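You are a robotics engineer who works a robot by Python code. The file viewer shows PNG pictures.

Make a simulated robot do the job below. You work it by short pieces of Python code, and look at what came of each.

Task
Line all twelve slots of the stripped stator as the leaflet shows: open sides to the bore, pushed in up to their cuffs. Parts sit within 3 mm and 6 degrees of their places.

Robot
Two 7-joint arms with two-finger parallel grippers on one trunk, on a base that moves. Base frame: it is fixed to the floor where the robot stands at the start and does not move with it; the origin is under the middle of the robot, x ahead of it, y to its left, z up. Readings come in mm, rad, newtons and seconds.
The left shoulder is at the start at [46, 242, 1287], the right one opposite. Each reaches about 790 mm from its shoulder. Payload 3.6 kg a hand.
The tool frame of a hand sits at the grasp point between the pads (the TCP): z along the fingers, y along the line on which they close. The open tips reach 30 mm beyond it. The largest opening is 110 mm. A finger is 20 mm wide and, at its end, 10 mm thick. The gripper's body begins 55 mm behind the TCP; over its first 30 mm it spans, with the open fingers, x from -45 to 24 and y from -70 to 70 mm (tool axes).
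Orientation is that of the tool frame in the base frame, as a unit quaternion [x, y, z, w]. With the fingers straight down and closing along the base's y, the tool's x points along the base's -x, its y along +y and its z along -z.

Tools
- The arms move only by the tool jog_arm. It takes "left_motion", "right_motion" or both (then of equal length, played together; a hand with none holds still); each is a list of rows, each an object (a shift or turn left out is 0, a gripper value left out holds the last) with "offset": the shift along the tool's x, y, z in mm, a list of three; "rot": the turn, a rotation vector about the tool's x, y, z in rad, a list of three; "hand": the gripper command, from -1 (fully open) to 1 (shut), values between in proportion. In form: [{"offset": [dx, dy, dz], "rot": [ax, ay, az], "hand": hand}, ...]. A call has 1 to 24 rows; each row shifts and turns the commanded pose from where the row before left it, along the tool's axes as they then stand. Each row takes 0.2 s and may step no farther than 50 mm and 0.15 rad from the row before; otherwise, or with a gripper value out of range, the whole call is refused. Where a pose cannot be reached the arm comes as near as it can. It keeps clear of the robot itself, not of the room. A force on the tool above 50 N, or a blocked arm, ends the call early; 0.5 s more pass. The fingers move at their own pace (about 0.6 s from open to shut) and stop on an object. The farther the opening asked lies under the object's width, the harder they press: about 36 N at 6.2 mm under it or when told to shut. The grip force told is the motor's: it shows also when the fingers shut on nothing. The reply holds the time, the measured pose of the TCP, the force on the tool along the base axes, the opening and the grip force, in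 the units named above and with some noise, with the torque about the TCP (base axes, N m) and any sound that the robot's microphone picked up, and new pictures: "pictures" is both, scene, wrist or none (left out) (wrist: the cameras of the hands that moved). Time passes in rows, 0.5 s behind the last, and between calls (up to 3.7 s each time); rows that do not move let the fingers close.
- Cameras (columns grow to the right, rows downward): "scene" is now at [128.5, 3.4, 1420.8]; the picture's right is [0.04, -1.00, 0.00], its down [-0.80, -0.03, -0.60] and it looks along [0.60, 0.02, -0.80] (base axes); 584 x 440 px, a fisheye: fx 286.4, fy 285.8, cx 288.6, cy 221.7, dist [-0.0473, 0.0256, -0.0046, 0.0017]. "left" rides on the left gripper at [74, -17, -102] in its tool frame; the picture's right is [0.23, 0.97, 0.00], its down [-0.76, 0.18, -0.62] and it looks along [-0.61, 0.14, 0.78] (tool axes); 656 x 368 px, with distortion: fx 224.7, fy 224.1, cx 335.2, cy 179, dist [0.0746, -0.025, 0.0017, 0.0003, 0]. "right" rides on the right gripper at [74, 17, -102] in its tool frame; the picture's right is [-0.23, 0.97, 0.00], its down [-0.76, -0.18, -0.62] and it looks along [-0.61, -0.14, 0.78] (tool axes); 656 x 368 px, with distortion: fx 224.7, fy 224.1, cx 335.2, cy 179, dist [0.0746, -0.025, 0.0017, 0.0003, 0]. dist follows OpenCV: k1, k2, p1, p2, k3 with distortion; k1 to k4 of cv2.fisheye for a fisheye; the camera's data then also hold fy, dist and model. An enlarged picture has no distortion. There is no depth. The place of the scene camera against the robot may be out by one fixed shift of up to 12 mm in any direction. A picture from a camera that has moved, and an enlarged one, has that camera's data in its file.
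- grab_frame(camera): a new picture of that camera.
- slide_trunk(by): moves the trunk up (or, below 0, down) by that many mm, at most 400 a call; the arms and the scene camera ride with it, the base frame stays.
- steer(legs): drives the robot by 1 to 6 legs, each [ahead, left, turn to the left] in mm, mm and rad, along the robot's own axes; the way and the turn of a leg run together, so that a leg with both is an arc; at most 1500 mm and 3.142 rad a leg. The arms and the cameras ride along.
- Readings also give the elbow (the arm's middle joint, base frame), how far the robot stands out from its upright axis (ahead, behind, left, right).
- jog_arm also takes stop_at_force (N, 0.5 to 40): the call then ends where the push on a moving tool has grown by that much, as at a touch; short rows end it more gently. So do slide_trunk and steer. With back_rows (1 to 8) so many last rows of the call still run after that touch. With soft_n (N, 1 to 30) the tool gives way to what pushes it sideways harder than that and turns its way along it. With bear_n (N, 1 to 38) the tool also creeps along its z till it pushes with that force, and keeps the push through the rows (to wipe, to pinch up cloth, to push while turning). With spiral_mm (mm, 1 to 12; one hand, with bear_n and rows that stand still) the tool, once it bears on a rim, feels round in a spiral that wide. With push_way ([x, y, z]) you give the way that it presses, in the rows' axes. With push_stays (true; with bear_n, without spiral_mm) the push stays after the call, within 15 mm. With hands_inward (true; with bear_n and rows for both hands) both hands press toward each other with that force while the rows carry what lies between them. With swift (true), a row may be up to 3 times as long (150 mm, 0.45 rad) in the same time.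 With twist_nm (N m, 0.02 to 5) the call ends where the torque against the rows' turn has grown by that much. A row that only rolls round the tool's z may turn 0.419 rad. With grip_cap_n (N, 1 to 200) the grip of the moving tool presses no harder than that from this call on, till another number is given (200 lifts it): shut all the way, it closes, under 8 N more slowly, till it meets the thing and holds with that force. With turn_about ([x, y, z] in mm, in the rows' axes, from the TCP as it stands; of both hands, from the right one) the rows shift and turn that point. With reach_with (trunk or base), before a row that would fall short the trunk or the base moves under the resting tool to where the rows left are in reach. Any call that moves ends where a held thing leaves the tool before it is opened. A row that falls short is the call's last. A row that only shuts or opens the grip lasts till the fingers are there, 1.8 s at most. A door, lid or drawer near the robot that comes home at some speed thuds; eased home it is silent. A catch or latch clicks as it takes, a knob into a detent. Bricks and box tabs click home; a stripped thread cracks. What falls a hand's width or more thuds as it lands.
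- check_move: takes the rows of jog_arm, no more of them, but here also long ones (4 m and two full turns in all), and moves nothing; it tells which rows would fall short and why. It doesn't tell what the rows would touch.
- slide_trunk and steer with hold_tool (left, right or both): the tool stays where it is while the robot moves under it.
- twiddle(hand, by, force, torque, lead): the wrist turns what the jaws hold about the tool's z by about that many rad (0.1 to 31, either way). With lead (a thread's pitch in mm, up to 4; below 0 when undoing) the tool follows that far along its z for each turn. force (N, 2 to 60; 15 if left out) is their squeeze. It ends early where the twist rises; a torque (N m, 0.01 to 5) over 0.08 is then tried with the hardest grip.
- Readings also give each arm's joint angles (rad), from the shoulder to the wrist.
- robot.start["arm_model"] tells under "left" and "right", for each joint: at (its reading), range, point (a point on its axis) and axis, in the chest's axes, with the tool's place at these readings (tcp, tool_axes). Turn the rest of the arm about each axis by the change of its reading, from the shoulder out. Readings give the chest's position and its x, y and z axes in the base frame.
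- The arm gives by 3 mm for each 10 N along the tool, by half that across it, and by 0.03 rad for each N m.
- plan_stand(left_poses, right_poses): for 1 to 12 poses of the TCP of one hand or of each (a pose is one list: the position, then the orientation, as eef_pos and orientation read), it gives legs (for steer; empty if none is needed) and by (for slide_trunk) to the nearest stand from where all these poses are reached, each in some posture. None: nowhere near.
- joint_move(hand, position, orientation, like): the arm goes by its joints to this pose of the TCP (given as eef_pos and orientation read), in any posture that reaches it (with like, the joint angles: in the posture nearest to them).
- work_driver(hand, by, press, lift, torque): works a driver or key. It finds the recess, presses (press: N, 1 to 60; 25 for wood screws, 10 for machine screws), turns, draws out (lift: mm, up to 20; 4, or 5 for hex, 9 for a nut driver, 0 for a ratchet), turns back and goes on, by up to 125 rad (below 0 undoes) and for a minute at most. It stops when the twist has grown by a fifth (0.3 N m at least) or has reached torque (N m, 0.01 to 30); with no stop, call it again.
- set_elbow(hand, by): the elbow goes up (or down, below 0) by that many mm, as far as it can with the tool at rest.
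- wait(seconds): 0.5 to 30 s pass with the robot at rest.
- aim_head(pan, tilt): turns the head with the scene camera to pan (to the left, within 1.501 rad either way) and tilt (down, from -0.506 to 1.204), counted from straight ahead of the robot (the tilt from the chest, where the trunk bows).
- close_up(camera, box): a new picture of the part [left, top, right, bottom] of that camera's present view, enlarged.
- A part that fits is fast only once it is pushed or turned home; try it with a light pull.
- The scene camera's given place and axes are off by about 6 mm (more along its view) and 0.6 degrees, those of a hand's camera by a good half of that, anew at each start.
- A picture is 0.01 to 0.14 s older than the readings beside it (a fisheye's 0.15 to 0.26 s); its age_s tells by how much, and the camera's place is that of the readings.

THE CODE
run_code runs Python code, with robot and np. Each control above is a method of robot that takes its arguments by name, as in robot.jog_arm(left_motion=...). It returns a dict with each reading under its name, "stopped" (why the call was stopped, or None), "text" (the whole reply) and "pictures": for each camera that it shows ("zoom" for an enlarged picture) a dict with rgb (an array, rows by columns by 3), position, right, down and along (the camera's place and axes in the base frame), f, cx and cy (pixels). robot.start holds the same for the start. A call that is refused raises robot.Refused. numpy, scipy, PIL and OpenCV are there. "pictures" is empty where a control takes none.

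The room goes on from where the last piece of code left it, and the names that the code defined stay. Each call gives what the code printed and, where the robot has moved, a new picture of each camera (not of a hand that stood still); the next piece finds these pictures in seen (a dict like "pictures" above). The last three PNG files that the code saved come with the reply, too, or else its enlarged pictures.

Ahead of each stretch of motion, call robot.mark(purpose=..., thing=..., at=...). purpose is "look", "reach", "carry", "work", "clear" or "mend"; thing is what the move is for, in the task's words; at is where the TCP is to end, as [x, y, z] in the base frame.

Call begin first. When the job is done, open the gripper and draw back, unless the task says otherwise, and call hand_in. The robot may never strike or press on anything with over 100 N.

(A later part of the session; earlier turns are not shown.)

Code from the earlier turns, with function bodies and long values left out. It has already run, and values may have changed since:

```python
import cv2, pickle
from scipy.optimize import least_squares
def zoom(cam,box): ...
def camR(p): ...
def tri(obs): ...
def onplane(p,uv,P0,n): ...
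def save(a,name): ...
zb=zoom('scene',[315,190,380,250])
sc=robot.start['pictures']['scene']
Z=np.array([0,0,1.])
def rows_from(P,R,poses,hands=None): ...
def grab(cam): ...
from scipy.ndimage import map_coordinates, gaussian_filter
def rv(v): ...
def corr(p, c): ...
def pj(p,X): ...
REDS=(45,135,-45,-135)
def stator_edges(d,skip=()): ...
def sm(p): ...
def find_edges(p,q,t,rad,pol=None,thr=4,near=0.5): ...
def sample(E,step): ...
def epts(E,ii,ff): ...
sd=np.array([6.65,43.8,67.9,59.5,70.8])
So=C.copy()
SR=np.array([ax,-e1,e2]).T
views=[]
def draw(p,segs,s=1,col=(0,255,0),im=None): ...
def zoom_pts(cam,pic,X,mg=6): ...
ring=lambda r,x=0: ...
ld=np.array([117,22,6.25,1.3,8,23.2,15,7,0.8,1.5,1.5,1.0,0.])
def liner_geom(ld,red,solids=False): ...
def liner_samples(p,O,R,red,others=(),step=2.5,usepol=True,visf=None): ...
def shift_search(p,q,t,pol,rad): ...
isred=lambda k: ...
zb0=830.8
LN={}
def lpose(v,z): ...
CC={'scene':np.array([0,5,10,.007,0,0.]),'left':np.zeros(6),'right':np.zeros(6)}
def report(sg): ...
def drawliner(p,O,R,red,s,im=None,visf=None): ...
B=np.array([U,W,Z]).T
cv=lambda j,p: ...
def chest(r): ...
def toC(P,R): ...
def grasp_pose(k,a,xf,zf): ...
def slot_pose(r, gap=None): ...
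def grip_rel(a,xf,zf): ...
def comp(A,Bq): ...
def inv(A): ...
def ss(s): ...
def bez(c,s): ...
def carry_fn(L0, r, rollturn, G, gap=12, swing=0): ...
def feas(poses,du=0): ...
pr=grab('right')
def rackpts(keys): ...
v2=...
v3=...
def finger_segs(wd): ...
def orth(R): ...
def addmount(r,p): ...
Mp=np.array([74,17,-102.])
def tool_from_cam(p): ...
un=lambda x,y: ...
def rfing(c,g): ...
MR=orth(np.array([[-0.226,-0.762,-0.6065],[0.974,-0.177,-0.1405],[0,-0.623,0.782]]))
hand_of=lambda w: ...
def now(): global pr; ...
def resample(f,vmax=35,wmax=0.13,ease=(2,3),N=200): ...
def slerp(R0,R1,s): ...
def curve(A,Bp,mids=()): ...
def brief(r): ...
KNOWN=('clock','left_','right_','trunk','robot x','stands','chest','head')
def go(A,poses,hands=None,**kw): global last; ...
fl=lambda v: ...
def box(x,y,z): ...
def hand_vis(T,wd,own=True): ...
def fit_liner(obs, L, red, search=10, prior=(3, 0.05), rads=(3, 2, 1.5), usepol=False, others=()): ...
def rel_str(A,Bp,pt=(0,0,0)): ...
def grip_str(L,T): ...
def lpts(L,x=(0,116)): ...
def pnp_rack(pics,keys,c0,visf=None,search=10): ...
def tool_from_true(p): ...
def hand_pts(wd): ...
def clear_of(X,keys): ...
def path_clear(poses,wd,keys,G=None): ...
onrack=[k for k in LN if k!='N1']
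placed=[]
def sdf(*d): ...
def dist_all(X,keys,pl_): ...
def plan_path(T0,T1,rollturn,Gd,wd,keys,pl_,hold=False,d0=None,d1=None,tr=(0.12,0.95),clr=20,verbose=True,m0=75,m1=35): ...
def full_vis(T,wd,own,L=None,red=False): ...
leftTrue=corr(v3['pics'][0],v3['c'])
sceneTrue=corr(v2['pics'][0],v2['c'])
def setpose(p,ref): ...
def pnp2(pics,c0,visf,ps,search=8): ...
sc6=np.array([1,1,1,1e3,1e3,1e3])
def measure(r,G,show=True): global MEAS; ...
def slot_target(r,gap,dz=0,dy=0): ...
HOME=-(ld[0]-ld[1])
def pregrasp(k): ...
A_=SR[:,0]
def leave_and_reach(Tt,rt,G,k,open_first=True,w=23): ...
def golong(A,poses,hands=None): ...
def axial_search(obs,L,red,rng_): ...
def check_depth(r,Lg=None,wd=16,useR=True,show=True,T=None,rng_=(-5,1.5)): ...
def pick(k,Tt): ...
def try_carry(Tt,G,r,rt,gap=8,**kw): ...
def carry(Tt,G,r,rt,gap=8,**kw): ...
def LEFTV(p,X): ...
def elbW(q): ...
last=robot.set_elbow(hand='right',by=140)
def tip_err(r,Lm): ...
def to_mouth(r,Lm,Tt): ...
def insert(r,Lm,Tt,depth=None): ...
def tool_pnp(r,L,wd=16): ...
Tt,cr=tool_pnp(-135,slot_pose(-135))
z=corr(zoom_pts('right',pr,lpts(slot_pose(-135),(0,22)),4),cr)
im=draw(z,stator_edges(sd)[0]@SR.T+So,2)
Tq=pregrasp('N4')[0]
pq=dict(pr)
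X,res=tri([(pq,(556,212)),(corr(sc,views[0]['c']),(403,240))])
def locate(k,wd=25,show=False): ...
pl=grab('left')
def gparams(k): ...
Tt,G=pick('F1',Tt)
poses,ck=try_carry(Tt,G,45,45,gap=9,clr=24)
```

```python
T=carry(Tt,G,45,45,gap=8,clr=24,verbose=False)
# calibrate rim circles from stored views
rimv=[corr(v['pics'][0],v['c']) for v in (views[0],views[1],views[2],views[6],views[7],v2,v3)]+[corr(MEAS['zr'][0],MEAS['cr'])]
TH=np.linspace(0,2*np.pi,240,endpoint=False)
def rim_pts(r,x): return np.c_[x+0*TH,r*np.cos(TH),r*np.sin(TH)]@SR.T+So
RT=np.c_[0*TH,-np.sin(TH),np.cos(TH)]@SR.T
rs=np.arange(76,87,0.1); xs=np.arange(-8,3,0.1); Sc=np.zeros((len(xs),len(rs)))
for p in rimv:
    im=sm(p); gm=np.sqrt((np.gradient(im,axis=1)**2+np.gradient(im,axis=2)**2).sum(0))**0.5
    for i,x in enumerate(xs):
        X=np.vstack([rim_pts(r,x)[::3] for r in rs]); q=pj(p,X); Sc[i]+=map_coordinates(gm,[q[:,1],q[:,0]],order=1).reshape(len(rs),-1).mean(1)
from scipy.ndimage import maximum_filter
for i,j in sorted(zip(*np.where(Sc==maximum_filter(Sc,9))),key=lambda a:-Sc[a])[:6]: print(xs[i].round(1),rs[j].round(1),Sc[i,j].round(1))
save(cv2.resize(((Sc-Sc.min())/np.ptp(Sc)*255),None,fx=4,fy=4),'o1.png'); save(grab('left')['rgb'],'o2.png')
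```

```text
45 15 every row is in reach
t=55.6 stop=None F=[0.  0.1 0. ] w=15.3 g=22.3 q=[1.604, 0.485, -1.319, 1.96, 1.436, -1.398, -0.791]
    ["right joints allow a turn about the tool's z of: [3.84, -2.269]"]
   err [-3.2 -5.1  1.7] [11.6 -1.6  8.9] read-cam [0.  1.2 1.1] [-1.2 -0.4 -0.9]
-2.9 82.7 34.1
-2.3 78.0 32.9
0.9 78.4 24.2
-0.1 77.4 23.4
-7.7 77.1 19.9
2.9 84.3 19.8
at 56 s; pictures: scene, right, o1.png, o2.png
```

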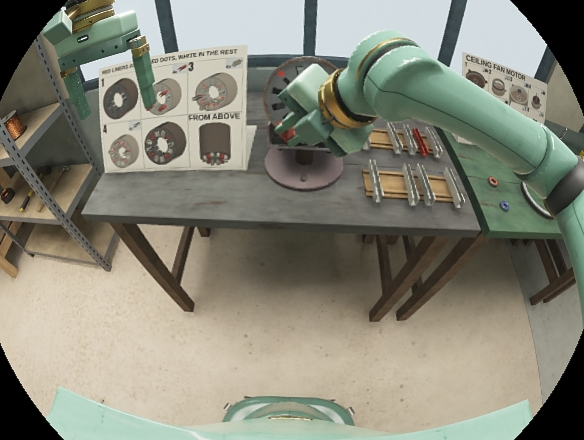

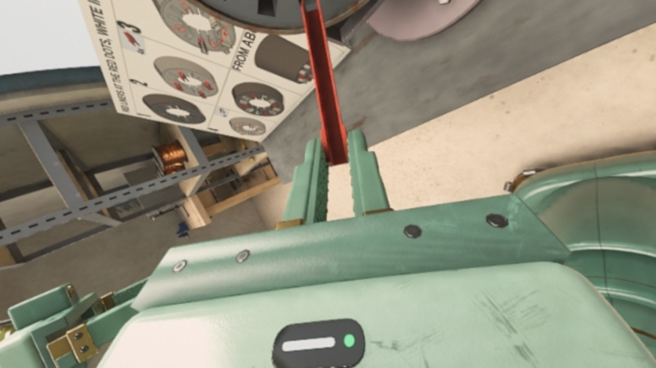

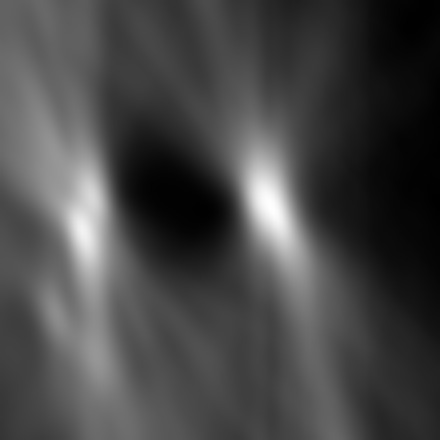

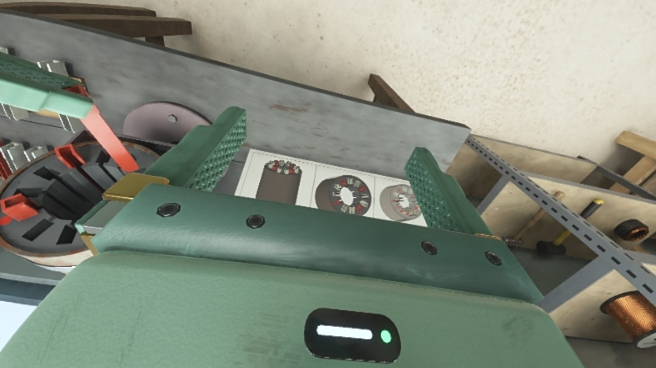

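```python
def stator_matches(p,visf,rad,search=0,minn=15):
    E,N,ID=stator_edges(sd); ii,ff=sample(E,1.5); X=epts(E,ii,ff)@SR.T+So; q=pj(p,X); h,w=p['rgb'].shape[:2]
    k=visf(p,X)&(q[:,0]>6)&(q[:,0]<w-7)&(q[:,1]>6)&(q[:,1]<h-7)&((X-p['position'])@p['along']>0); ii,X,q=ii[k],X[k],q[k]
    if len(ii)<minn: return None
    t=pj(p,X+(E[ii,1]-E[ii,0])@SR.T*0.01)-q; t/=np.linalg.norm(t,axis=1)[:,None]
    nn=pj(p,X+N[ii]@SR.T*0.1)-q; pol=np.sign(-t[:,1]*nn[:,0]+t[:,0]*nn[:,1])
    if search: q=q+shift_search(p,q,t,pol,search)[0]
    e,n,ok,b=find_edges(p,q,t,rad,pol,thr=4); return X[ok],e[ok],n[ok],len(ii)
def liner_matches(p,visf,L,red,rad,search=0):
    ii,ff,q,t,pol=liner_samples(p,*L,red,usepol=False,visf=visf)
    if len(ii)<20: return None
    if search: q=q+shift_search(p,q,t,pol,search)[0]
    e,n,ok,b=find_edges(p,q,t,rad,pol,thr=3,near=1.0); return epts(liner_geom(ld,red)[0],ii[ok],ff[ok]),e[ok],n[ok],len(ii)
def gam(p):
    p['rgb']=(255*(p['rgb']/255)**0.7).astype(np.uint8); sm(p); return p
def measure(r,G,show=True):
    global MEAS
    red=r in REDS; T=now(); O,R=slot_pose(r,0); c0=CC['right']+[-0.5,-0.5,-1,0,0,0]; Tt=tool_from_true(corr(pr,c0)); L=comp(Tt,inv(G))
    near=np.array([[116,y,z] for y in (-55,55) for z in (0,40)])@R.T+O
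    zr_=[gam(z) for z in (zoom_pts('right',pr,near,2),zoom_pts('right',pr,lpts(L,(0,50)),4),zoom_pts('right',pr,lpts(L,(50,125)),4))]
    fv=lambda own:(lambda p,X,f=full_vis(Tt,16,own): f(p,X)&((X-So)@SR[:,0]<-0.5))
    L,i1=fit_liner([(corr(z,c0),fv(True)) for z in zr_[1:]],L,red,prior=(1,0.02)); G=comp(inv(L),Tt); print('pred ',rel_str((O,R),L,(ld[0],0,7)),i1)
    ext=[]
    for cam,ref in (('left',leftTrue),('scene',sceneTrue)):
        if fv(False)(ref,lpts(L,(70,90,105,115))).mean()<0.4: continue
        p=setpose(grab(cam),ref); zz=[gam(setpose(z,ref)) for z in (zoom_pts(cam,p,ring(72)@SR.T+So,2),zoom_pts(cam,p,lpts(L,(15,125)),4))]
        try: cl,il=pnp2(zz,np.zeros(6),full_vis(Tt,16,False,L,red),(0.3,0.0006),search=3)
        except Exception as e_: continue
        if il[0]<30: continue
        ext.append(corr(zz[1],cl)); print(cam,(cl*sc6).round(1),il)
    m_=stator_matches(corr(zr_[0],c0),full_vis(Tt,16,True,L,red),2); cr=c0.copy()
    if m_ is not None and m_[3]>70:
        cr,ir=pnp2([zr_[0]],c0,full_vis(Tt,16,True,L,red),(1.5,0.002),search=18); Tt=tool_from_true(corr(pr,cr)); L=comp(Tt,inv(G)); print('right',rel_str((O,R),L,(ld[0],0,7)),ir)
    else:
        L1,i2=fit_liner([(p,fv(False)) for p in ext],L,red,prior=(1.5,0.003),search=12); print('ext  ',rel_str((O,R),L1,(ld[0],0,7)),i2)
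        cr[:3]+=orth(camR(pr)).T@(L1[0]-L[0]+(L1[1]-L[1])@[80,0,7]); Tt=tool_from_true(corr(pr,cr)); L=comp(Tt,inv(G))
    x=np.r_[np.zeros(6),cr]; L0=L
    pose=lambda x:(L0[0]+L0[1]@x[:3],L0[1]@rv(x[3:6]))
    for rad in (4,2.5,1.5):
        L=pose(x); Tt=tool_from_true(corr(pr,x[6:])); ms=[]
        for z in (zr_[0],zr_[2]): ms.append(('S',z,True,stator_matches(corr(z,x[6:]),full_vis(Tt,16,True,L,red),rad,minn=8)))
        for z in zr_[1:]: ms.append(('L',z,True,liner_matches(corr(z,x[6:]),fv(True),L,red,min(rad,2.5))))
        for z in ext: ms.append(('L',z,False,liner_matches(z,fv(False),L,red,rad)))
        ms=[m for m in ms if m[3] is not None]
        def f(x):
            Ol,Rl=pose(x); out=[]
            for kind,z,own,(X,e,n,_) in ms: out.append(((pj(corr(z,x[6:]) if own else z,X if kind=='S' else X@Rl.T+Ol)-e)*n).sum(1))
            return np.concatenate(out+[x[:3]/6,x[3:6]/0.05,(x[6:9]-c0[:3])/2,(x[9:]-c0[3:])/0.002])
        o=least_squares(f,x,x_scale=[1,1,1,.005,.005,.005]*2,loss='soft_l1',f_scale=0.5); x=o.x
    L=pose(x); Tt=tool_from_true(corr(pr,x[6:])); a=0; inf=[]
    for m in ms: r_=o.fun[a:a+len(m[3][0])]; a+=len(r_); inf.append((m[0]+('r' if m[2] else 'x'),int((np.abs(r_)<0.7).sum()),m[3][3]))
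    print('joint',rel_str((O,R),L,(ld[0],0,7)),inf,((x[6:]-CC['right'])*sc6).round(1)); print(grip_str(L,Tt))
    if show:
        p=corr(zr_[2],x[6:]); E=stator_edges(sd); E=E[0][np.abs((E[2]-r+180)%360-180)<35]@SR.T+So
        ims=[drawliner(p,*L,red,1,draw(p,E),visf=fv(True))]+[drawliner(z,*L,red,1,draw(z,E),visf=fv(False)) for z in ext]
        save(np.hstack([cv2.resize(i,(int(i.shape[1]*400/i.shape[0]),400)) for i in ims]),'m.png')
    MEAS=dict(zr=zr_,cr=x[6:],T=T,inf=inf)
    return L,Tt
Lm,Tt=measure(45,G)
```

```text
pred  d=[-11.19  -1.97   4.58] rot(deg)=[0.4  0.48 0.38] [(86, 88), (68, 74)]
left [ 0.   0.1  0.1 -0.   0.3  0.2] (231, 269)
right d=[-11.4   -2.97   3.92] rot(deg)=[0.32 0.52 0.38] (59, 87)
joint d=[-11.33  -2.97   3.93] rot(deg)=[0.3  0.38 0.35] [('Sr', 61, 89), ('Sr', 15, 23), ('Lr', 84, 88), ('Lr', 67, 74), ('Lx', 54, 65)] [ 0.3 -0.4 -0.5  0.1  1.5  0.1]
fingertip in liner [11.73 -0.29  5.52] rpy [-0.99 45.02 -1.29]
at 56 s; pictures: m.png
```

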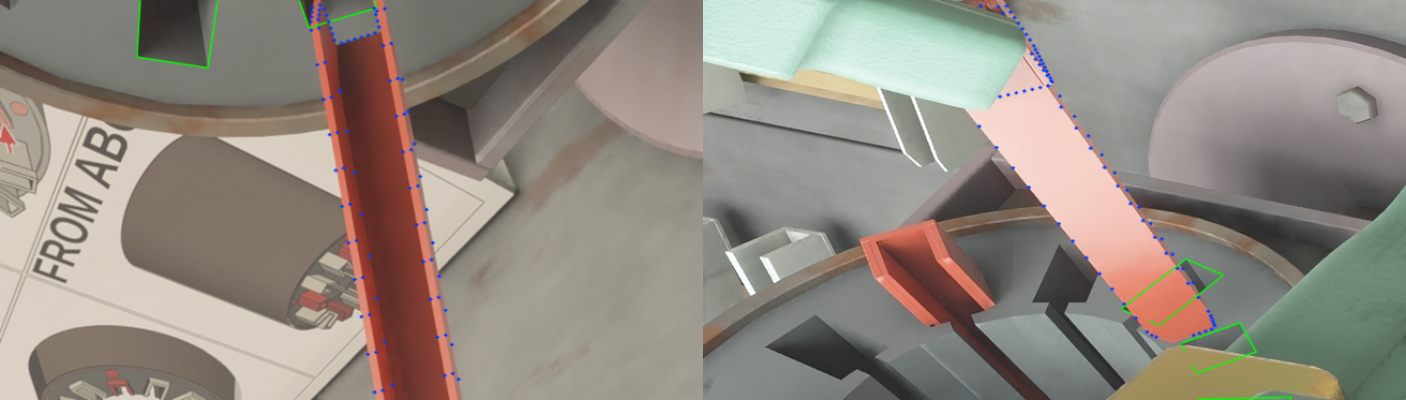

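```python
Lm,Tt=to_mouth(45,Lm,Tt)
T,G=insert(45,Lm,Tt)
def seated(r,G,L=None,wd=16):
    Tt,cr=tool_pnp(r,L or slot_pose(r),wd); L=comp(Tt,inv(G)); print('from hand pose',rel_str(slot_pose(r),L,(11,0,7)))
    z=corr(gam(zoom_pts('right',pr,lpts(L,(0,float(-(L[0]-So)@SR[:,0]))),8)),cr)
    save(drawliner(z,*L,r in REDS,1,visf=lambda p,X:(X-So)@SR[:,0]<0),'s.png'); return Tt,comp(inv(slot_pose(r)),L)[0][0]
Tt,dx=seated(45,G)
```

```text
t=56.7 stop=None F=[-1.   0.  -0.7] w=15.3 g=22.0 q=[1.595, 0.464, -1.321, 1.916, 1.426, -1.382, -0.819]
    ["right joints allow a turn about the tool's z of: [3.84, -2.269]"]
   err [-0.5  0.3 -0.5] [10.5  0.6  6.2] read-cam [1.  1.2 1. ] [-4.8 -1.8 -1.9]
pred  d=[-2.6   0.96  0.24] rot(deg)=[0.47 0.5  0.37] [(82, 88), (69, 74)]
left [ 0.2  0.1 -0.   0.2  0.1 -0. ] (242, 269)
right d=[-1.47  0.21  0.34] rot(deg)=[0.33 0.46 0.4 ] (67, 99)
joint d=[-1.46  0.19  0.31] rot(deg)=[0.33 0.21 0.37] [('Sr', 63, 95), ('Sr', 23, 38), ('Lr', 84, 89), ('Lr', 70, 74), ('Lx', 49, 61)] [-0.  -1.2 -0.8  3.   1.2 -0.9]
fingertip in liner [11.72 -0.3   5.62] rpy [-0.98 45.06 -1.28]
t=61.3 stop=None F=[-1.9  0.8 -0.6] w=15.3 g=22.9 q=[1.536, 0.354, -1.299, 1.522, 1.424, -1.22, -1.175]
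    ["right joints allow a turn about the tool's z of: [4.189, -1.745]"]
   err [-3.8  2.2  1. ] [1.8 0.  1.6] read-cam [2.3 0.7 0.9] [-2.3  0.  -1. ]
force in slot axes [-1.138  0.303 -1.795] d=[-2.77  1.33 -1.87] rot(deg)=[0.06 0.09 0.09]
pnp [ 0.6 -1.4 -2.2 -0.   1.   0.5] (138, 197)
from hand pose d=[-1.79  0.02  0.34] rot(deg)=[0.01 0.1  0.05]
at 61 s; pictures: scene, right, m.png, s.png
```

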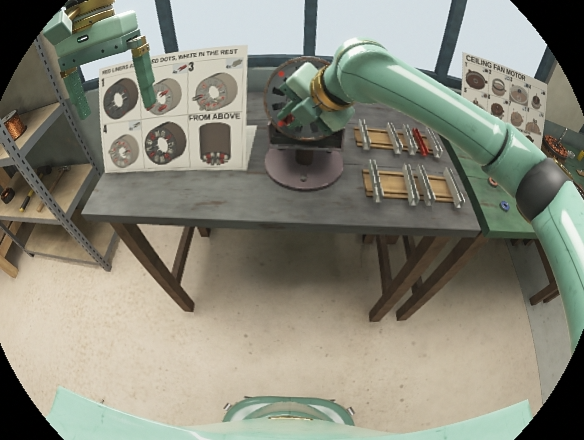

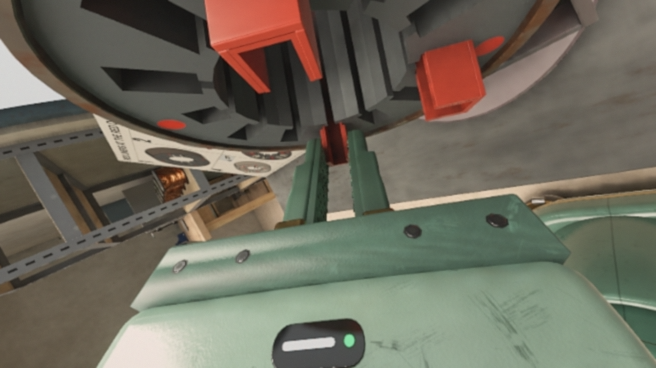

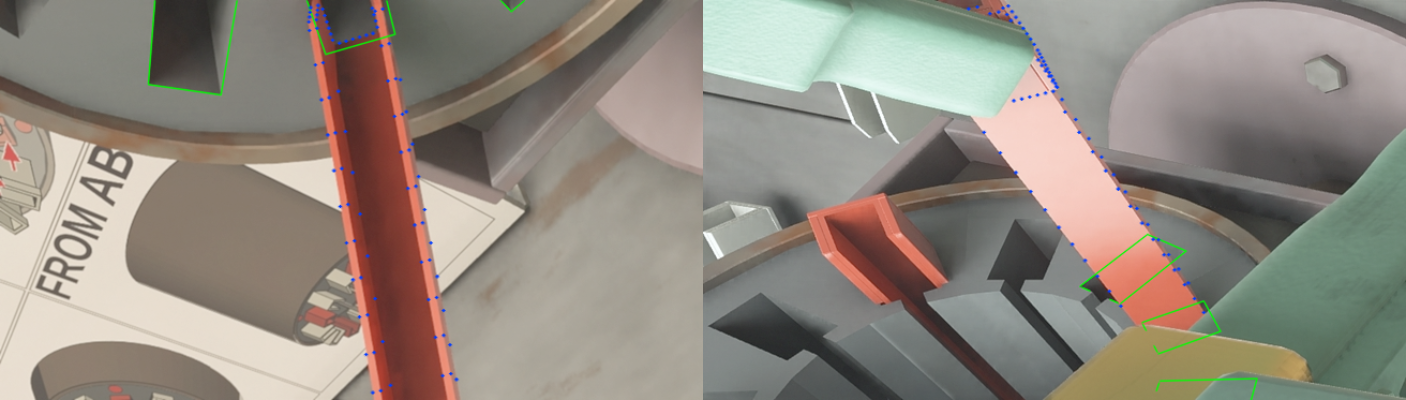

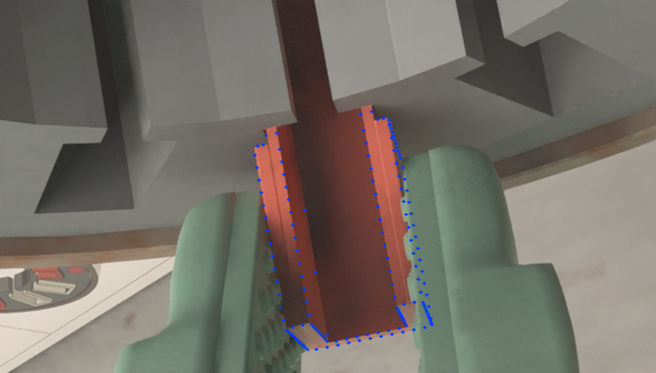

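```python
T=go(Tt,[(Tt[0]+A_*d_,Tt[1]) for d_ in (1.5,2.9)],stop_at_force=6); print(np.array(last['right_force'])@slot_pose(45)[1])
Tt,dx=seated(45,G); assert dx>-0.8
placed.append(45)
T=leave_and_reach(Tt,45,G,'F4',w=25)
Tt=locate('F4',show=True)
zg2=corr(grab('right'),CC['right'])
```

```text
t=62.6 stop=stopped in row 2 (right hand): the force on the tool changed by as much as was asked; the commanded pose now lies on the row's line, as far along as the tool got F=[-2.8  0.1 -1.2] w=15.3 g=22.8 q=[1.536, 0.353, -1.299, 1.517, 1.424, -1.22, -1.178]
    ["right joints allow a turn about the tool's z of: [4.189, -1.745]", "stopped in row 2 (right hand): the force on the tool changed by as much as was asked; the commanded pose now lies on the row's line, as far along as the tool got"]
   err [-1.5  2.4  0.7] [ 0.1 -1.6 -2.7] read-cam [ 0.4 -0.3  0.5] [-1.4  1.   1.5]
[-1.969 -0.567 -2.257]
pnp [ 1.2 -1.3 -1.8 -2.   1.4  0.3] (139, 197)
from hand pose d=[0.05 0.06 0.36] rot(deg)=[0.01 0.07 0.01]
path len 454.0 straight 396.0 swing 0.0 wrist 415.0 529.0 
 stator [  0.   7.  26.  23.  20.  25.  25.  40.  66.  80.  93. 112. 134. 153. 167.] 0.3 
 rack [149. 158. 162. 162. 151. 131. 112. 100.  92.  81.  68.  57.  47.  43.  27.] 16.2
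14 every row is in reach
t=63.5 stop=None F=[ 0.2 -0.3 -1.7] w=25.3 g=0.0 q=[1.541, 0.351, -1.3, 1.513, 1.429, -1.229, -1.178]
    ["right joints allow a turn about the tool's z of: [4.189, -1.745]"]
   err [0.8 1.6 0.6] [-9.   1.1 -0.5] read-cam [ 0.3 -0.5  0.8] [-1.4 -2.1 -0.3]
t=66.7 stop=None F=[-0.5 -0.3  0.2] w=25.3 g=0.2 q=[1.372, 0.75, -1.333, 1.206, 1.101, -0.902, -2.238]
    ["right joints allow a turn about the tool's z of: [6.283, -0.873]"]
   err [-1.8 -0.1  2.5] [-1.6 -0.1 -1.5] read-cam [0.1 1.  0.3] [-4.9 -3.4  0.3]
locate F4 [-0.6  0.2 -1.3  1.3  2.4 -2.1] 0.1 487 fingertip in liner [-9.29 -0.05 40.42] rpy [-0.35 44.93 -0.24]
at 67 s; pictures: scene, right, s.png, l.png
```

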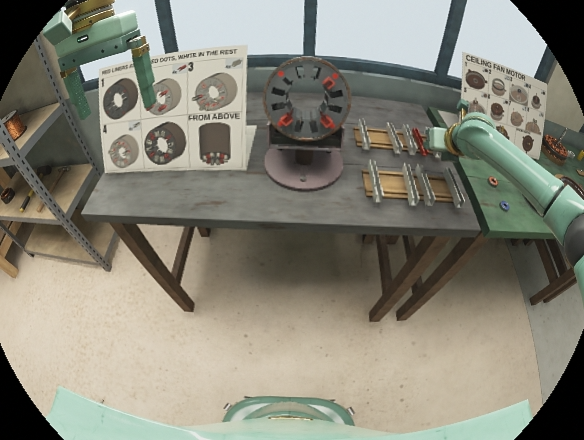

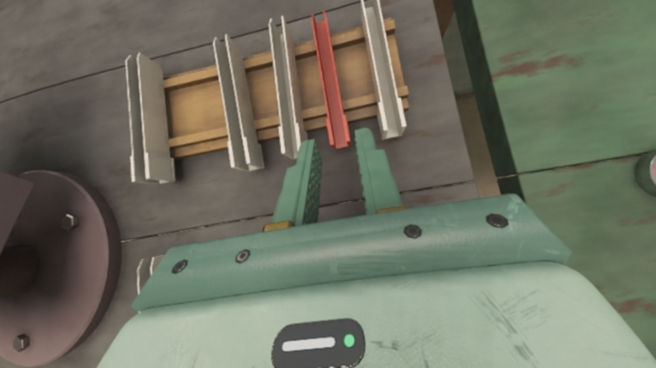

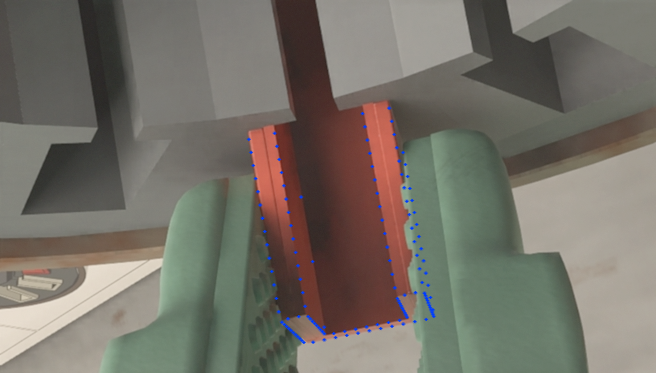

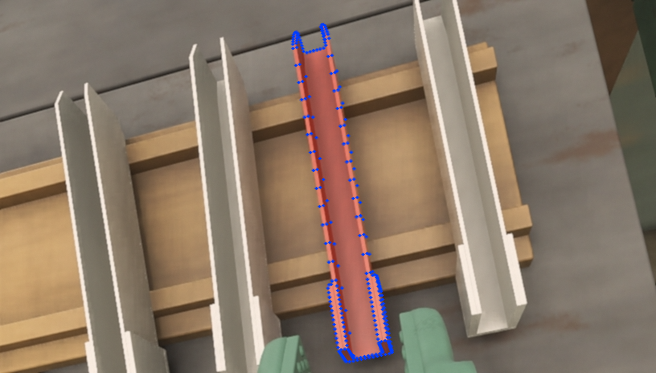

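```python
X,res=tri([(zg2,(518,175)),(cv(0,zb),(470,86))]); print('green seam',X@B,res, onplane(zg2,[(472,0)],X,Z)@B, onplane(cv(0,sc),[(403,240)],X,Z)@B)
def pick(k,Tt):
    Gp=grasp_pose(k,*gparams(k)); poses=resample(curve(Tt,Gp),vmax=18,ease=(1,2))
    robot.mark(purpose='reach',thing=('red' if isred(k) else 'white')+' liner',at=fl(Gp[0]))
    T=go(Tt,poses+[Gp],[None]*len(poses)+[1],grip_cap_n=25); assert last['stopped'] is None and 14.5<last['right_width']<16.5
    onrack.remove(k); G0=grip_rel(*gparams(k)); Lp=comp(T,inv(G0))
    obs=[(corr(zoom_pts('right',pr,lpts(Lp,x),4),CC['right']),hand_vis(T,16)) for x in ((0,50),(50,120))]
    L2,info=fit_liner(obs,Lp,isred(k),prior=(1.5,0.01),search=12); print(info,grip_str(L2,T))
    save(np.hstack([drawliner(p,*L2,isred(k),1,visf=vf) for p,vf in obs]),'g.png')
    return Gp,comp(inv(L2),T)
Tt,G=pick('F4',Tt)
T=carry(Tt,G,135,135,gap=8,clr=24)
Lm,Tt=measure(135,G)
```

```text
green seam [ 549.529 -468.626  811.38 ] [0.54 0.54] [[ 709.271 -469.505  811.38 ]] [[ 374.631 -470.357  811.38 ]]
t=68.7 stop=None F=[ 0.  -0.1  0.2] w=15.5 g=22.5 q=[1.344, 0.642, -1.34, 0.998, 1.107, -0.782, -2.36]
    ["right joints allow a turn about the tool's z of: [6.283, -0.698]"]
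   err [-2.2  1.  -0.7] [-1.   2.8 -0.2] read-cam [1.6 0.2 1.1] [-3.1 -0.3  1.5]
[(71, 86), (70, 71)] fingertip in liner [10.53 -0.25  5.47] rpy [ 0.02 45.15 -0.69]
path len 559.0 straight 482.0 swing 0.04 wrist 297.0 556.0 
 stator [173. 165. 149. 134. 124. 132. 108.  77.  45.  24.  28.  24.  24.  28.  16.] 5.9 
 rack [ -1.   6.  26.  47.  66.  82. 103. 111. 126. 133. 134. 134. 133. 133. 130.] -1.3
135 23 every row is in reach
t=73.7 stop=None F=[0.2 0.2 0.3] w=15.4 g=22.5 q=[0.485, -0.024, -0.55, 2.059, 0.098, -0.635, -0.387]
    ["right joints allow a turn about the tool's z of: [0.524, -5.411]"]
   err [ 1.2  0.9 -2.3] [ 1.   4.2 -5.2] read-cam [0.6 0.9 1. ] [-3.5 -1.8 -0.8]
pred  d=[-5.17 -2.16  2.84] rot(deg)=[ 0.31 -0.64 -0.38] [(72, 89), (50, 70)]
left [ 0.2  0.   0.1 -0.1  0.2  0.2] (252, 285)
scene [-0.   0.1  0.4 -0.4 -0.1 -0.1] (168, 226)
right d=[-5.33 -2.4   4.08] rot(deg)=[ 0.22 -0.64 -0.29] (90, 90)
joint d=[-5.29 -2.48  4.36] rot(deg)=[ 0.2  -0.63 -0.2 ] [('Sr', 87, 87), ('Sr', 34, 34), ('Lr', 72, 90), ('Lr', 45, 70), ('Lx', 71, 89), ('Lx', 11, 58)] [-0.1 -0.9 -2.4 -1.6  0.2 -3.2]
fingertip in liner [10.18 -0.29  6.15] rpy [-0.09 45.49 -0.36]
at 74 s; pictures: scene, right, g.png, m.png
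```

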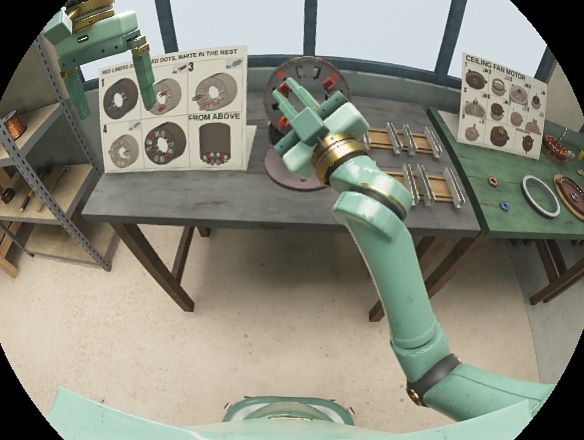

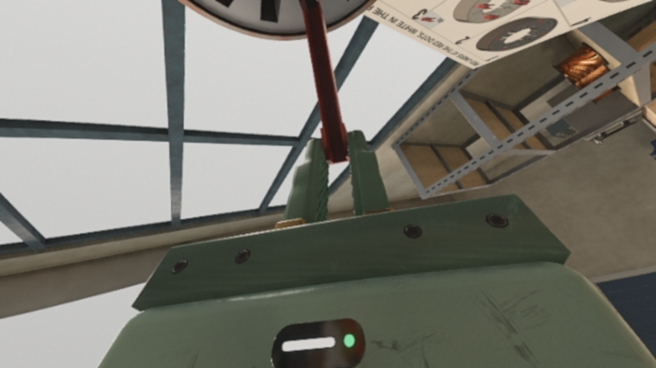

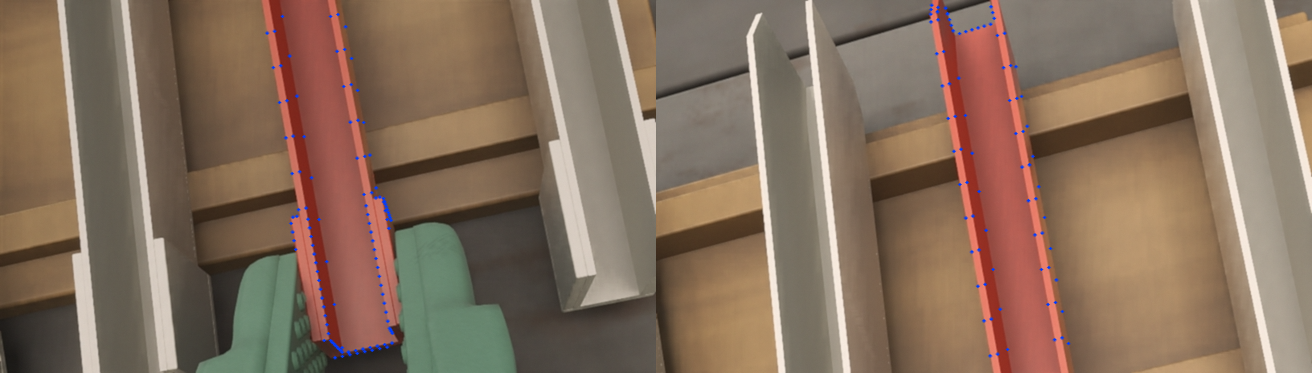

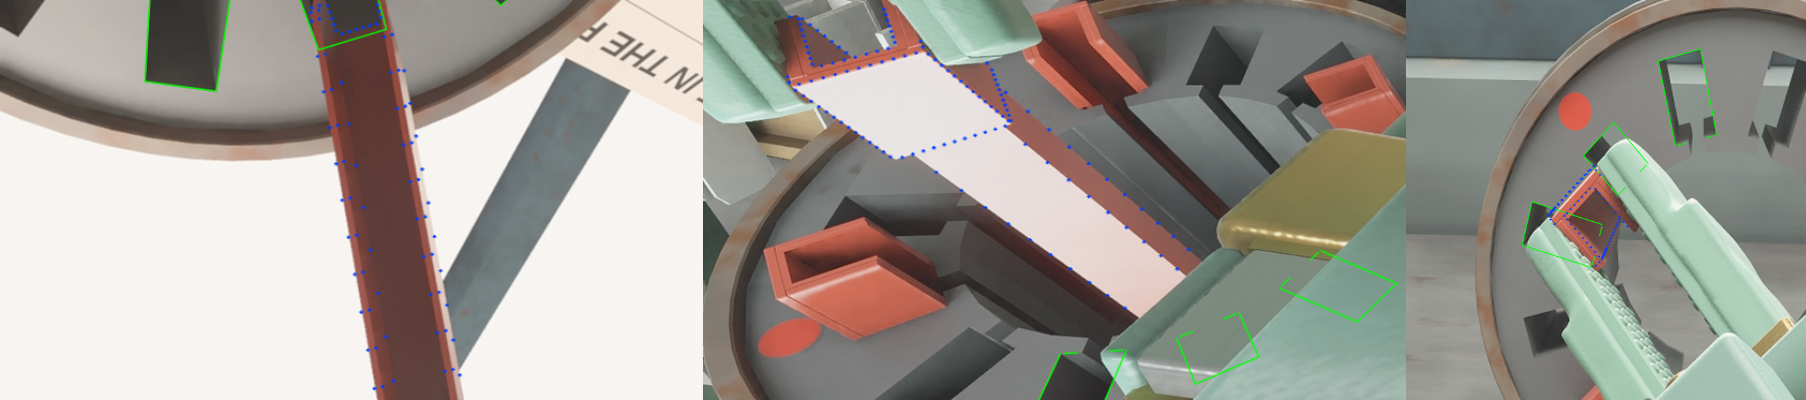

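```python
import inspect
sceneKeep=sceneTrue; sceneTrue=dict(sceneTrue)
_fullvis=full_vis
def full_vis(T,wd,own,L=None,red=False):
    f=_fullvis(T,wd,own,L,red)
    return lambda p,X: f(p,X)&(USESCENE or np.linalg.norm(p['position']-sceneTrue['position'])>30)
USESCENE=False
def insert(r,Lm,Tt,depth=None):
    G=comp(inv(Lm),Tt); e,rot=tip_err(r,Lm); assert abs(e[1])<0.8 and -0.6<e[2]<2.4 and abs(rot[0])<1,(e,rot)
    steps=[(0,0.7),(-3,0.5),(-8,0),(-30,0)]
    steps+=[(-60,0),(HOME+4,0),(HOME+1,0),(HOME-1.2,0),(HOME-3,0),(HOME-4.5,0)] if depth is None else [(-depth+3,0),(-depth,0)]
    poses=[comp(slot_target(r,g,dz),G) for g,dz in steps]
    ck=robot.check_move(right_motion=rows_from(*Tt,poses))['text']; assert ck.startswith('every'),ck
    robot.mark(purpose='work',thing='push '+('red' if r in REDS else 'white')+' liner into its slot',at=fl(poses[-1][0]))
    T=go(Tt,poses,stop_at_force=7); print('force in slot axes',np.array(last['right_force'])@slot_pose(r)[1],rel_str(slot_pose(r),comp(T,inv(G))))
    return T,G
KNOWN=KNOWN+('right joints allow','stopped in')
Lm,Tt=measure(135,G,show=False)
Lm,Tt=to_mouth(135,Lm,Tt)
T,G=insert(135,Lm,Tt)
Tt,dx=seated(135,G)
```

```text
pred  d=[-5.17 -2.16  2.82] rot(deg)=[ 0.34 -0.64 -0.37] [(68, 89), (52, 70)]
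left [ 0.2  0.   0.1 -0.1  0.2  0.1] (252, 285)
right d=[-5.33 -2.4   4.06] rot(deg)=[ 0.24 -0.63 -0.29] (90, 90)
joint d=[-5.44 -2.5   4.33] rot(deg)=[ 0.19 -0.72 -0.17] [('Sr', 87, 87), ('Sr', 34, 34), ('Lr', 68, 89), ('Lr', 48, 70), ('Lx', 69, 89)] [ 0.2 -0.5 -2.3 -0.  -0.8 -3.6]
fingertip in liner [10.18 -0.28  6.27] rpy [-0.02 45.48 -0.33]
t=74.5 stop=None F=[-0.1 -0.3  0.1] w=15.4 g=22.4 q=[0.504, -0.012, -0.55, 2.047, 0.112, -0.621, -0.389]
   err [-0.2  2.6  3.7] [1.4 3.6 5.7] read-cam [ 0.6 -0.3  0.9] [-1.7  0.6  0.3]
pred  d=[-3.48 -0.03 -2.75] rot(deg)=[ 0.14  0.11 -0.4 ] [(73, 89), (50, 70)]
left [ 0.1  0.1  0.   0.1  0.1 -0.1] (256, 277)
right d=[-2.56  0.02  0.35] rot(deg)=[ 0.09  0.07 -0.35] (93, 93)
joint d=[-2.65 -0.04  0.54] rot(deg)=[ 0.04  0.03 -0.26] [('Sr', 87, 87), ('Sr', 31, 31), ('Lr', 74, 89), ('Lr', 51, 70), ('Lx', 71, 86)] [-0.7 -1.6 -3.9  0.5 -0.7 -2.4]
fingertip in liner [10.17 -0.3   6.33] rpy [-0.11 45.48 -0.37]
t=79.7 stop=stopped in row 10 (right hand): the force on the tool changed by as much as was asked; the commanded pose now lies on the row's line, as far along as the tool got F=[-1.9 -1.2 -0.1] w=15.4 g=22.1 q=[0.695, 0.01, -0.536, 1.635, 0.098, -0.311, -0.419]
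   err [-4.1  3.2  3.7] [ 2.6 -4.9  5.2] read-cam [1.2 1.2 2.1] [-1.2  0.6  3.2]
force in slot axes [-2.051 -0.354  0.854] d=[-0.87 -0.76 -3.83] rot(deg)=[ 0.04  0.43 -0.03]
pnp [-1.  -1.2 -2.5 -0.4 -0.4 -1. ] (150, 151)
from hand pose d=[ 0.21 -0.3  -1.22] rot(deg)=[0.06 0.44 0.03]
at 80 s; pictures: scene, right, m.png, s.png
```

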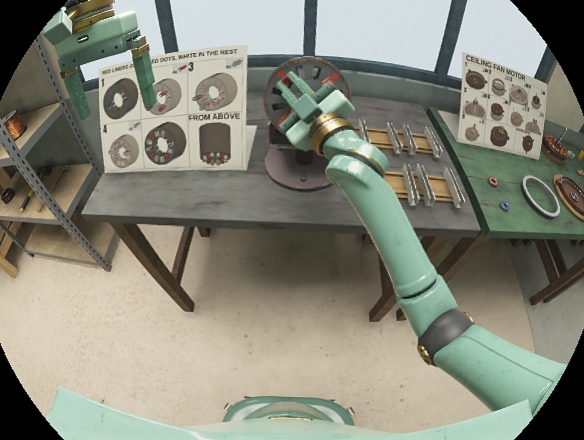

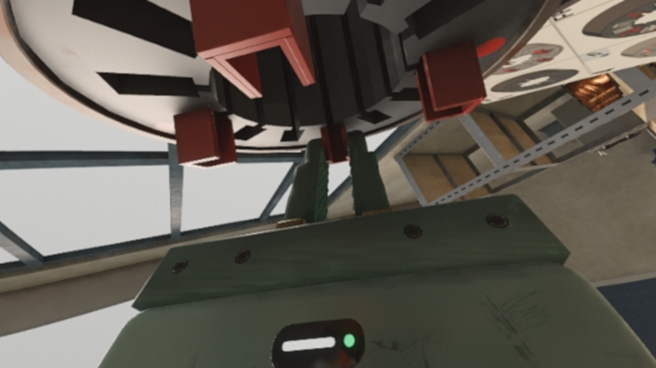

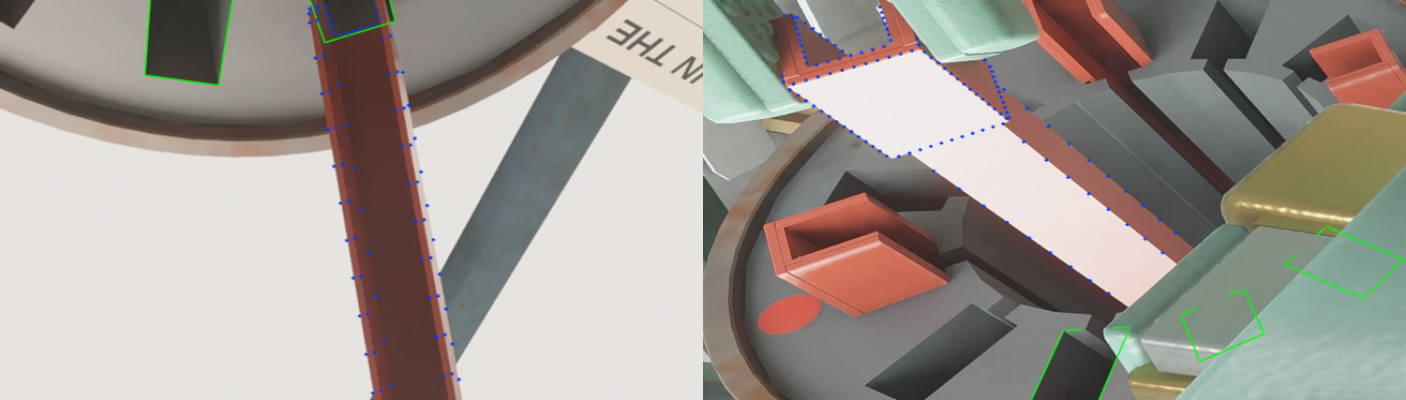

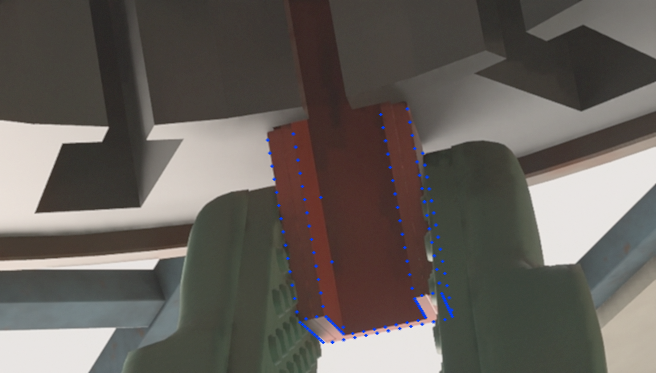

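```python
placed.append(135)
def gparams(k): return (22,14,8) if k[0]=='N' else (28,14,9)
T=leave_and_reach(Tt,135,G,'N0',w=25)
Tt=locate('N0',show=True)
Tt,G=pick('N0',Tt)
poses,ck=try_carry(Tt,G,75,75,gap=11,clr=22,m1=70)
for p_ in poses: print(((comp(p_,inv(G))[0]+comp(p_,inv(G))[1]@[116,0,11]-So)@SR).round(),end=' ')
```

```text
path len 316.0 straight 283.0 swing 0.0 wrist 326.0 453.0 
 stator [ 2.  9. 28. 36. 39. 33. 31. 37. 44. 50. 59. 61. 63. 70. 78.] 2.4 
 rack [84. 89. 85. 76. 67. 50. 50. 67. 80. 92. 73. 54. 42. 31. 19.] 11.7
23 every row is in reach
t=80.6 stop=None F=[-0.4  0.7 -0.2] w=25.5 g=0.0 q=[0.702, 0.016, -0.539, 1.634, 0.101, -0.316, -0.419]
   err [0.  2.9 2.3] [-8.9  2.   2. ] read-cam [ 2.8 -0.3  0.5] [-1.8 -2.7 -1. ]
t=85.7 stop=None F=[0.2 0.2 0.2] w=25.5 g=0.0 q=[1.155, 0.778, -1.59, 2.1, 0.257, -1.604, -1.026]
   err [-1.5 -0.5  2.8] [-5.2  5.9 -0.1] read-cam [1.7 2.3 1.6] [ 0.6 -0.9 -0.6]
locate N0 [-0.6 -0.9 -0.1  1.2 -1.5  0.8] 0.12 221 fingertip in liner [-5.54  0.05 42.07] rpy [-0.23 22.26 -0.1 ]
t=87.5 stop=None F=[ 1.3 -0.7  1. ] w=15.7 g=23.7 q=[1.133, 0.733, -1.623, 1.951, 0.148, -1.489, -1.004]
   err [-0.5  0.2  1. ] [-3.5 -2.7  0.3] read-cam [2.1 1.  0.5] [-1.2 -1.4 -0. ]
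[(89, 107), (91, 105)] fingertip in liner [13.72 -0.17  8.23] rpy [-0.43 21.89 -0.68]
path len 366.0 straight 298.0 swing -0.29 wrist 302.0 386.0 
 stator [75. 67. 59. 50. 40. 31. 23. 23. 26. 22. 25. 33. 24. 18.  7.] 7.2 
 rack [ -2.  23.  49.  73.  94. 114. 131. 148. 165. 179. 186. 189. 190. 188. 183.] -2.3
75 16 every row is in reach
[  83. -158. -145.] [  73. -156. -129.] [  55. -148. -108.] [  31. -138.  -85.] [   9. -129.  -68.] [  -6. -122.  -55.] [ -19. -113.  -46.] [ -30. -102.  -37.] [-38. -87. -30.] [-44. -69. -24.] [-48. -45. -19.] [-49. -18. -16.] [-47.  13. -14.] [-37.  42. -14.] [-20.  53. -14.] [-11.  54. -14.]
at 88 s; pictures: scene, right, l.png, g.png
```

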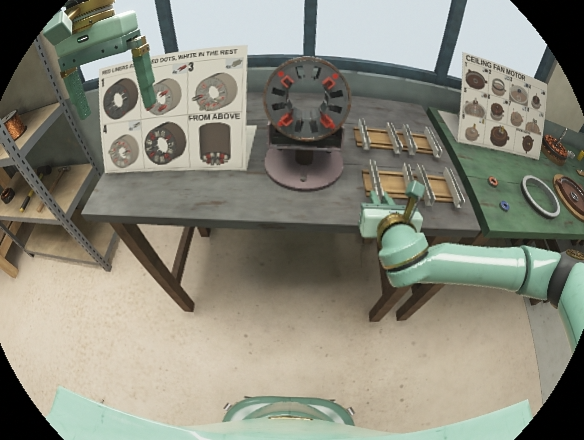

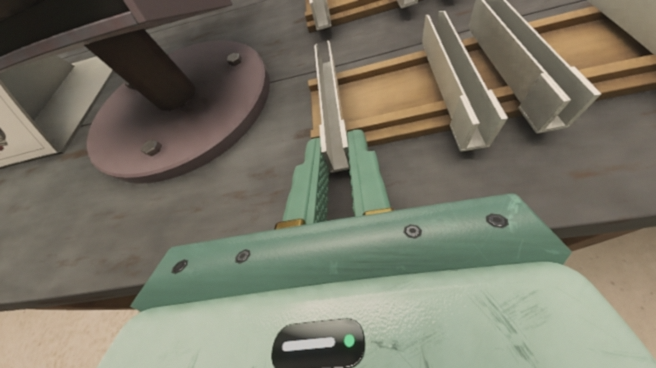

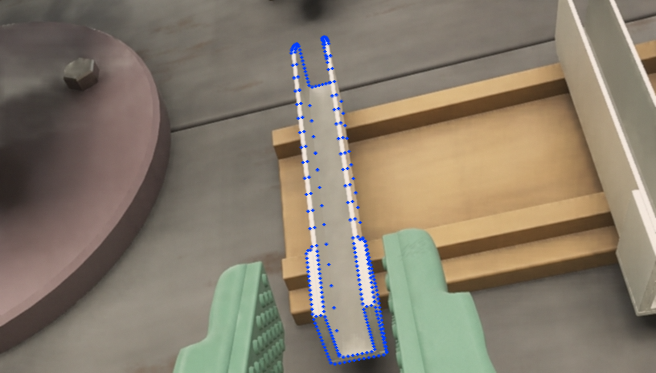

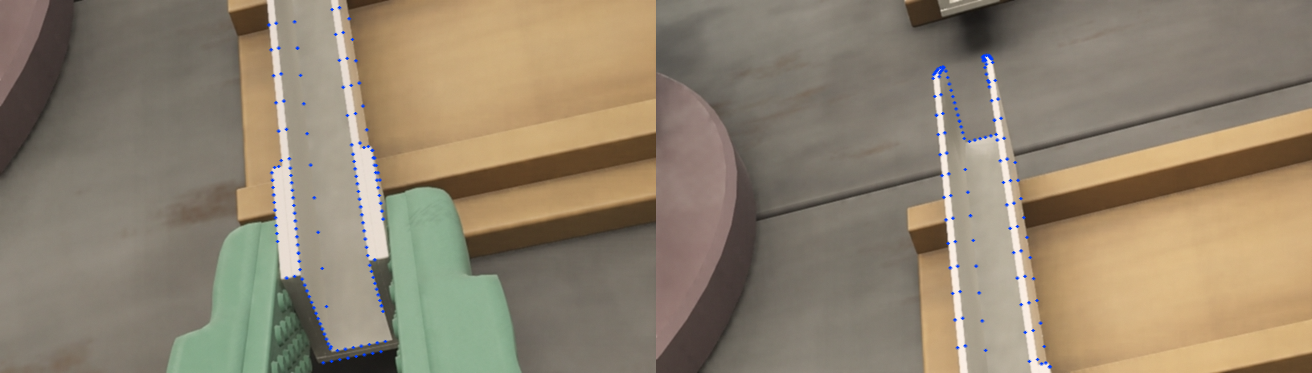

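```python
def try_carry(Tt,G,r,rt,gap=11,**kw):
    f=plan_path(Tt,comp(slot_target(r,gap,0.7),G),rt,G,16,onrack,placed,hold=True,d0=Z,d1=-SR[:,0],**kw); poses=resample(f,vmax=40,wmax=0.145,ease=(3,6))
    sub=poses[::-1][::2][::-1] if len(poses)>22 else poses
    ck=robot.check_move(right_motion=rows_from(*Tt,sub+[comp(slot_pose(r,-76),G)]))['text']; print(rt,len(poses),ck); return poses,ck
def stage_depth(G):
    front=(G[0]+G[1]@[10,0,30])[0]; return ld[0]-(front+22+4.5),front
r=75
T=carry(Tt,G,r,75,gap=11,clr=22,m1=70,verbose=False)
Lm,Tt=measure(r,G)
Lm,Tt=to_mouth(r,Lm,Tt)
dep,front=stage_depth(comp(inv(Lm),Tt)); print(dep,front)
T,G=insert(r,Lm,Tt,dep)
Tt,dx=seated(r,G,slot_pose(r,-dep))
```

```text
75 17 every row is in reach
t=91.3 stop=None F=[ 0.4 -0.2  0. ] w=15.6 g=22.9 q=[1.023, 0.124, -0.942, 2.08, 0.665, -1.876, -0.325]
   err [-0.7  1.2  1.1] [-0.4 -1.3 -7. ] read-cam [2.1 1.3 0.4] [-0.  -1.4  1.3]
pred  d=[-11.73   1.12   1.6 ] rot(deg)=[-0.15 -0.44 -0.18] [(93, 105), (94, 102)]
ext   d=[-11.73   1.12   1.6 ] rot(deg)=[-0.15 -0.44 -0.18] []
joint d=[-11.72   1.13   1.58] rot(deg)=[-0.14 -0.43 -0.18] [('Sr', 0, 63), ('Sr', 0, 49), ('Lr', 93, 105), ('Lr', 94, 102)] [-0.5 -0.5 -1.   0.   0.  -0. ]
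fingertip in liner [13.39 -0.24  8.53] rpy [-0.16 21.93 -0.43]
t=92.2 stop=None F=[-1.6  0.7  0.3] w=15.6 g=23.3 q=[1.028, 0.141, -0.948, 2.059, 0.656, -1.822, -0.346]
   err [-1.2  1.7 -1.9] [-5.4  0.1  1.7] read-cam [ 1.4 -0.9  2.2] [1.8 0.8 1.4]
pred  d=[-3.04 -1.58 -0.2 ] rot(deg)=[-0.34 -0.   -0.02] [(95, 105), (94, 102)]
ext   d=[-3.04 -1.58 -0.2 ] rot(deg)=[-0.34 -0.   -0.02] []
joint d=[-2.49 -1.66 -0.21] rot(deg)=[-0.4  -0.01  0.  ] [('Sr', 22, 62), ('Sr', 20, 45), ('Lr', 95, 105), ('Lr', 94, 102)] [-0.6 -1.  -0.7 -0.   0.9 -0.8]
fingertip in liner [13.45 -0.23  8.46] rpy [-0.14 21.93 -0.42]
72.19374146956412 17.18046150614001
Traceback (most recent call last):
  File "code56", line 13, in <module>
    T,G=insert(r,Lm,Tt,dep)
        ~~~~~~^^^^^^^^^^^^^
  File "code54", line 10, in insert
    G=comp(inv(Lm),Tt); e,rot=tip_err(r,Lm); assert abs(e[1])<0.8 and -0.6<e[2]<2.4 and abs(rot[0])<1,(e,rot)
                                                    ^^^^^^^^^^^^^^^^^^^^^^^^^^^^^^^^^^^^^^^^^^^^^^^^^
AssertionError: (array([-2.489, -1.624, -0.211]), array([-0.404, -0.005,  0.001]))
at 92 s; pictures: scene, right, m.png
```

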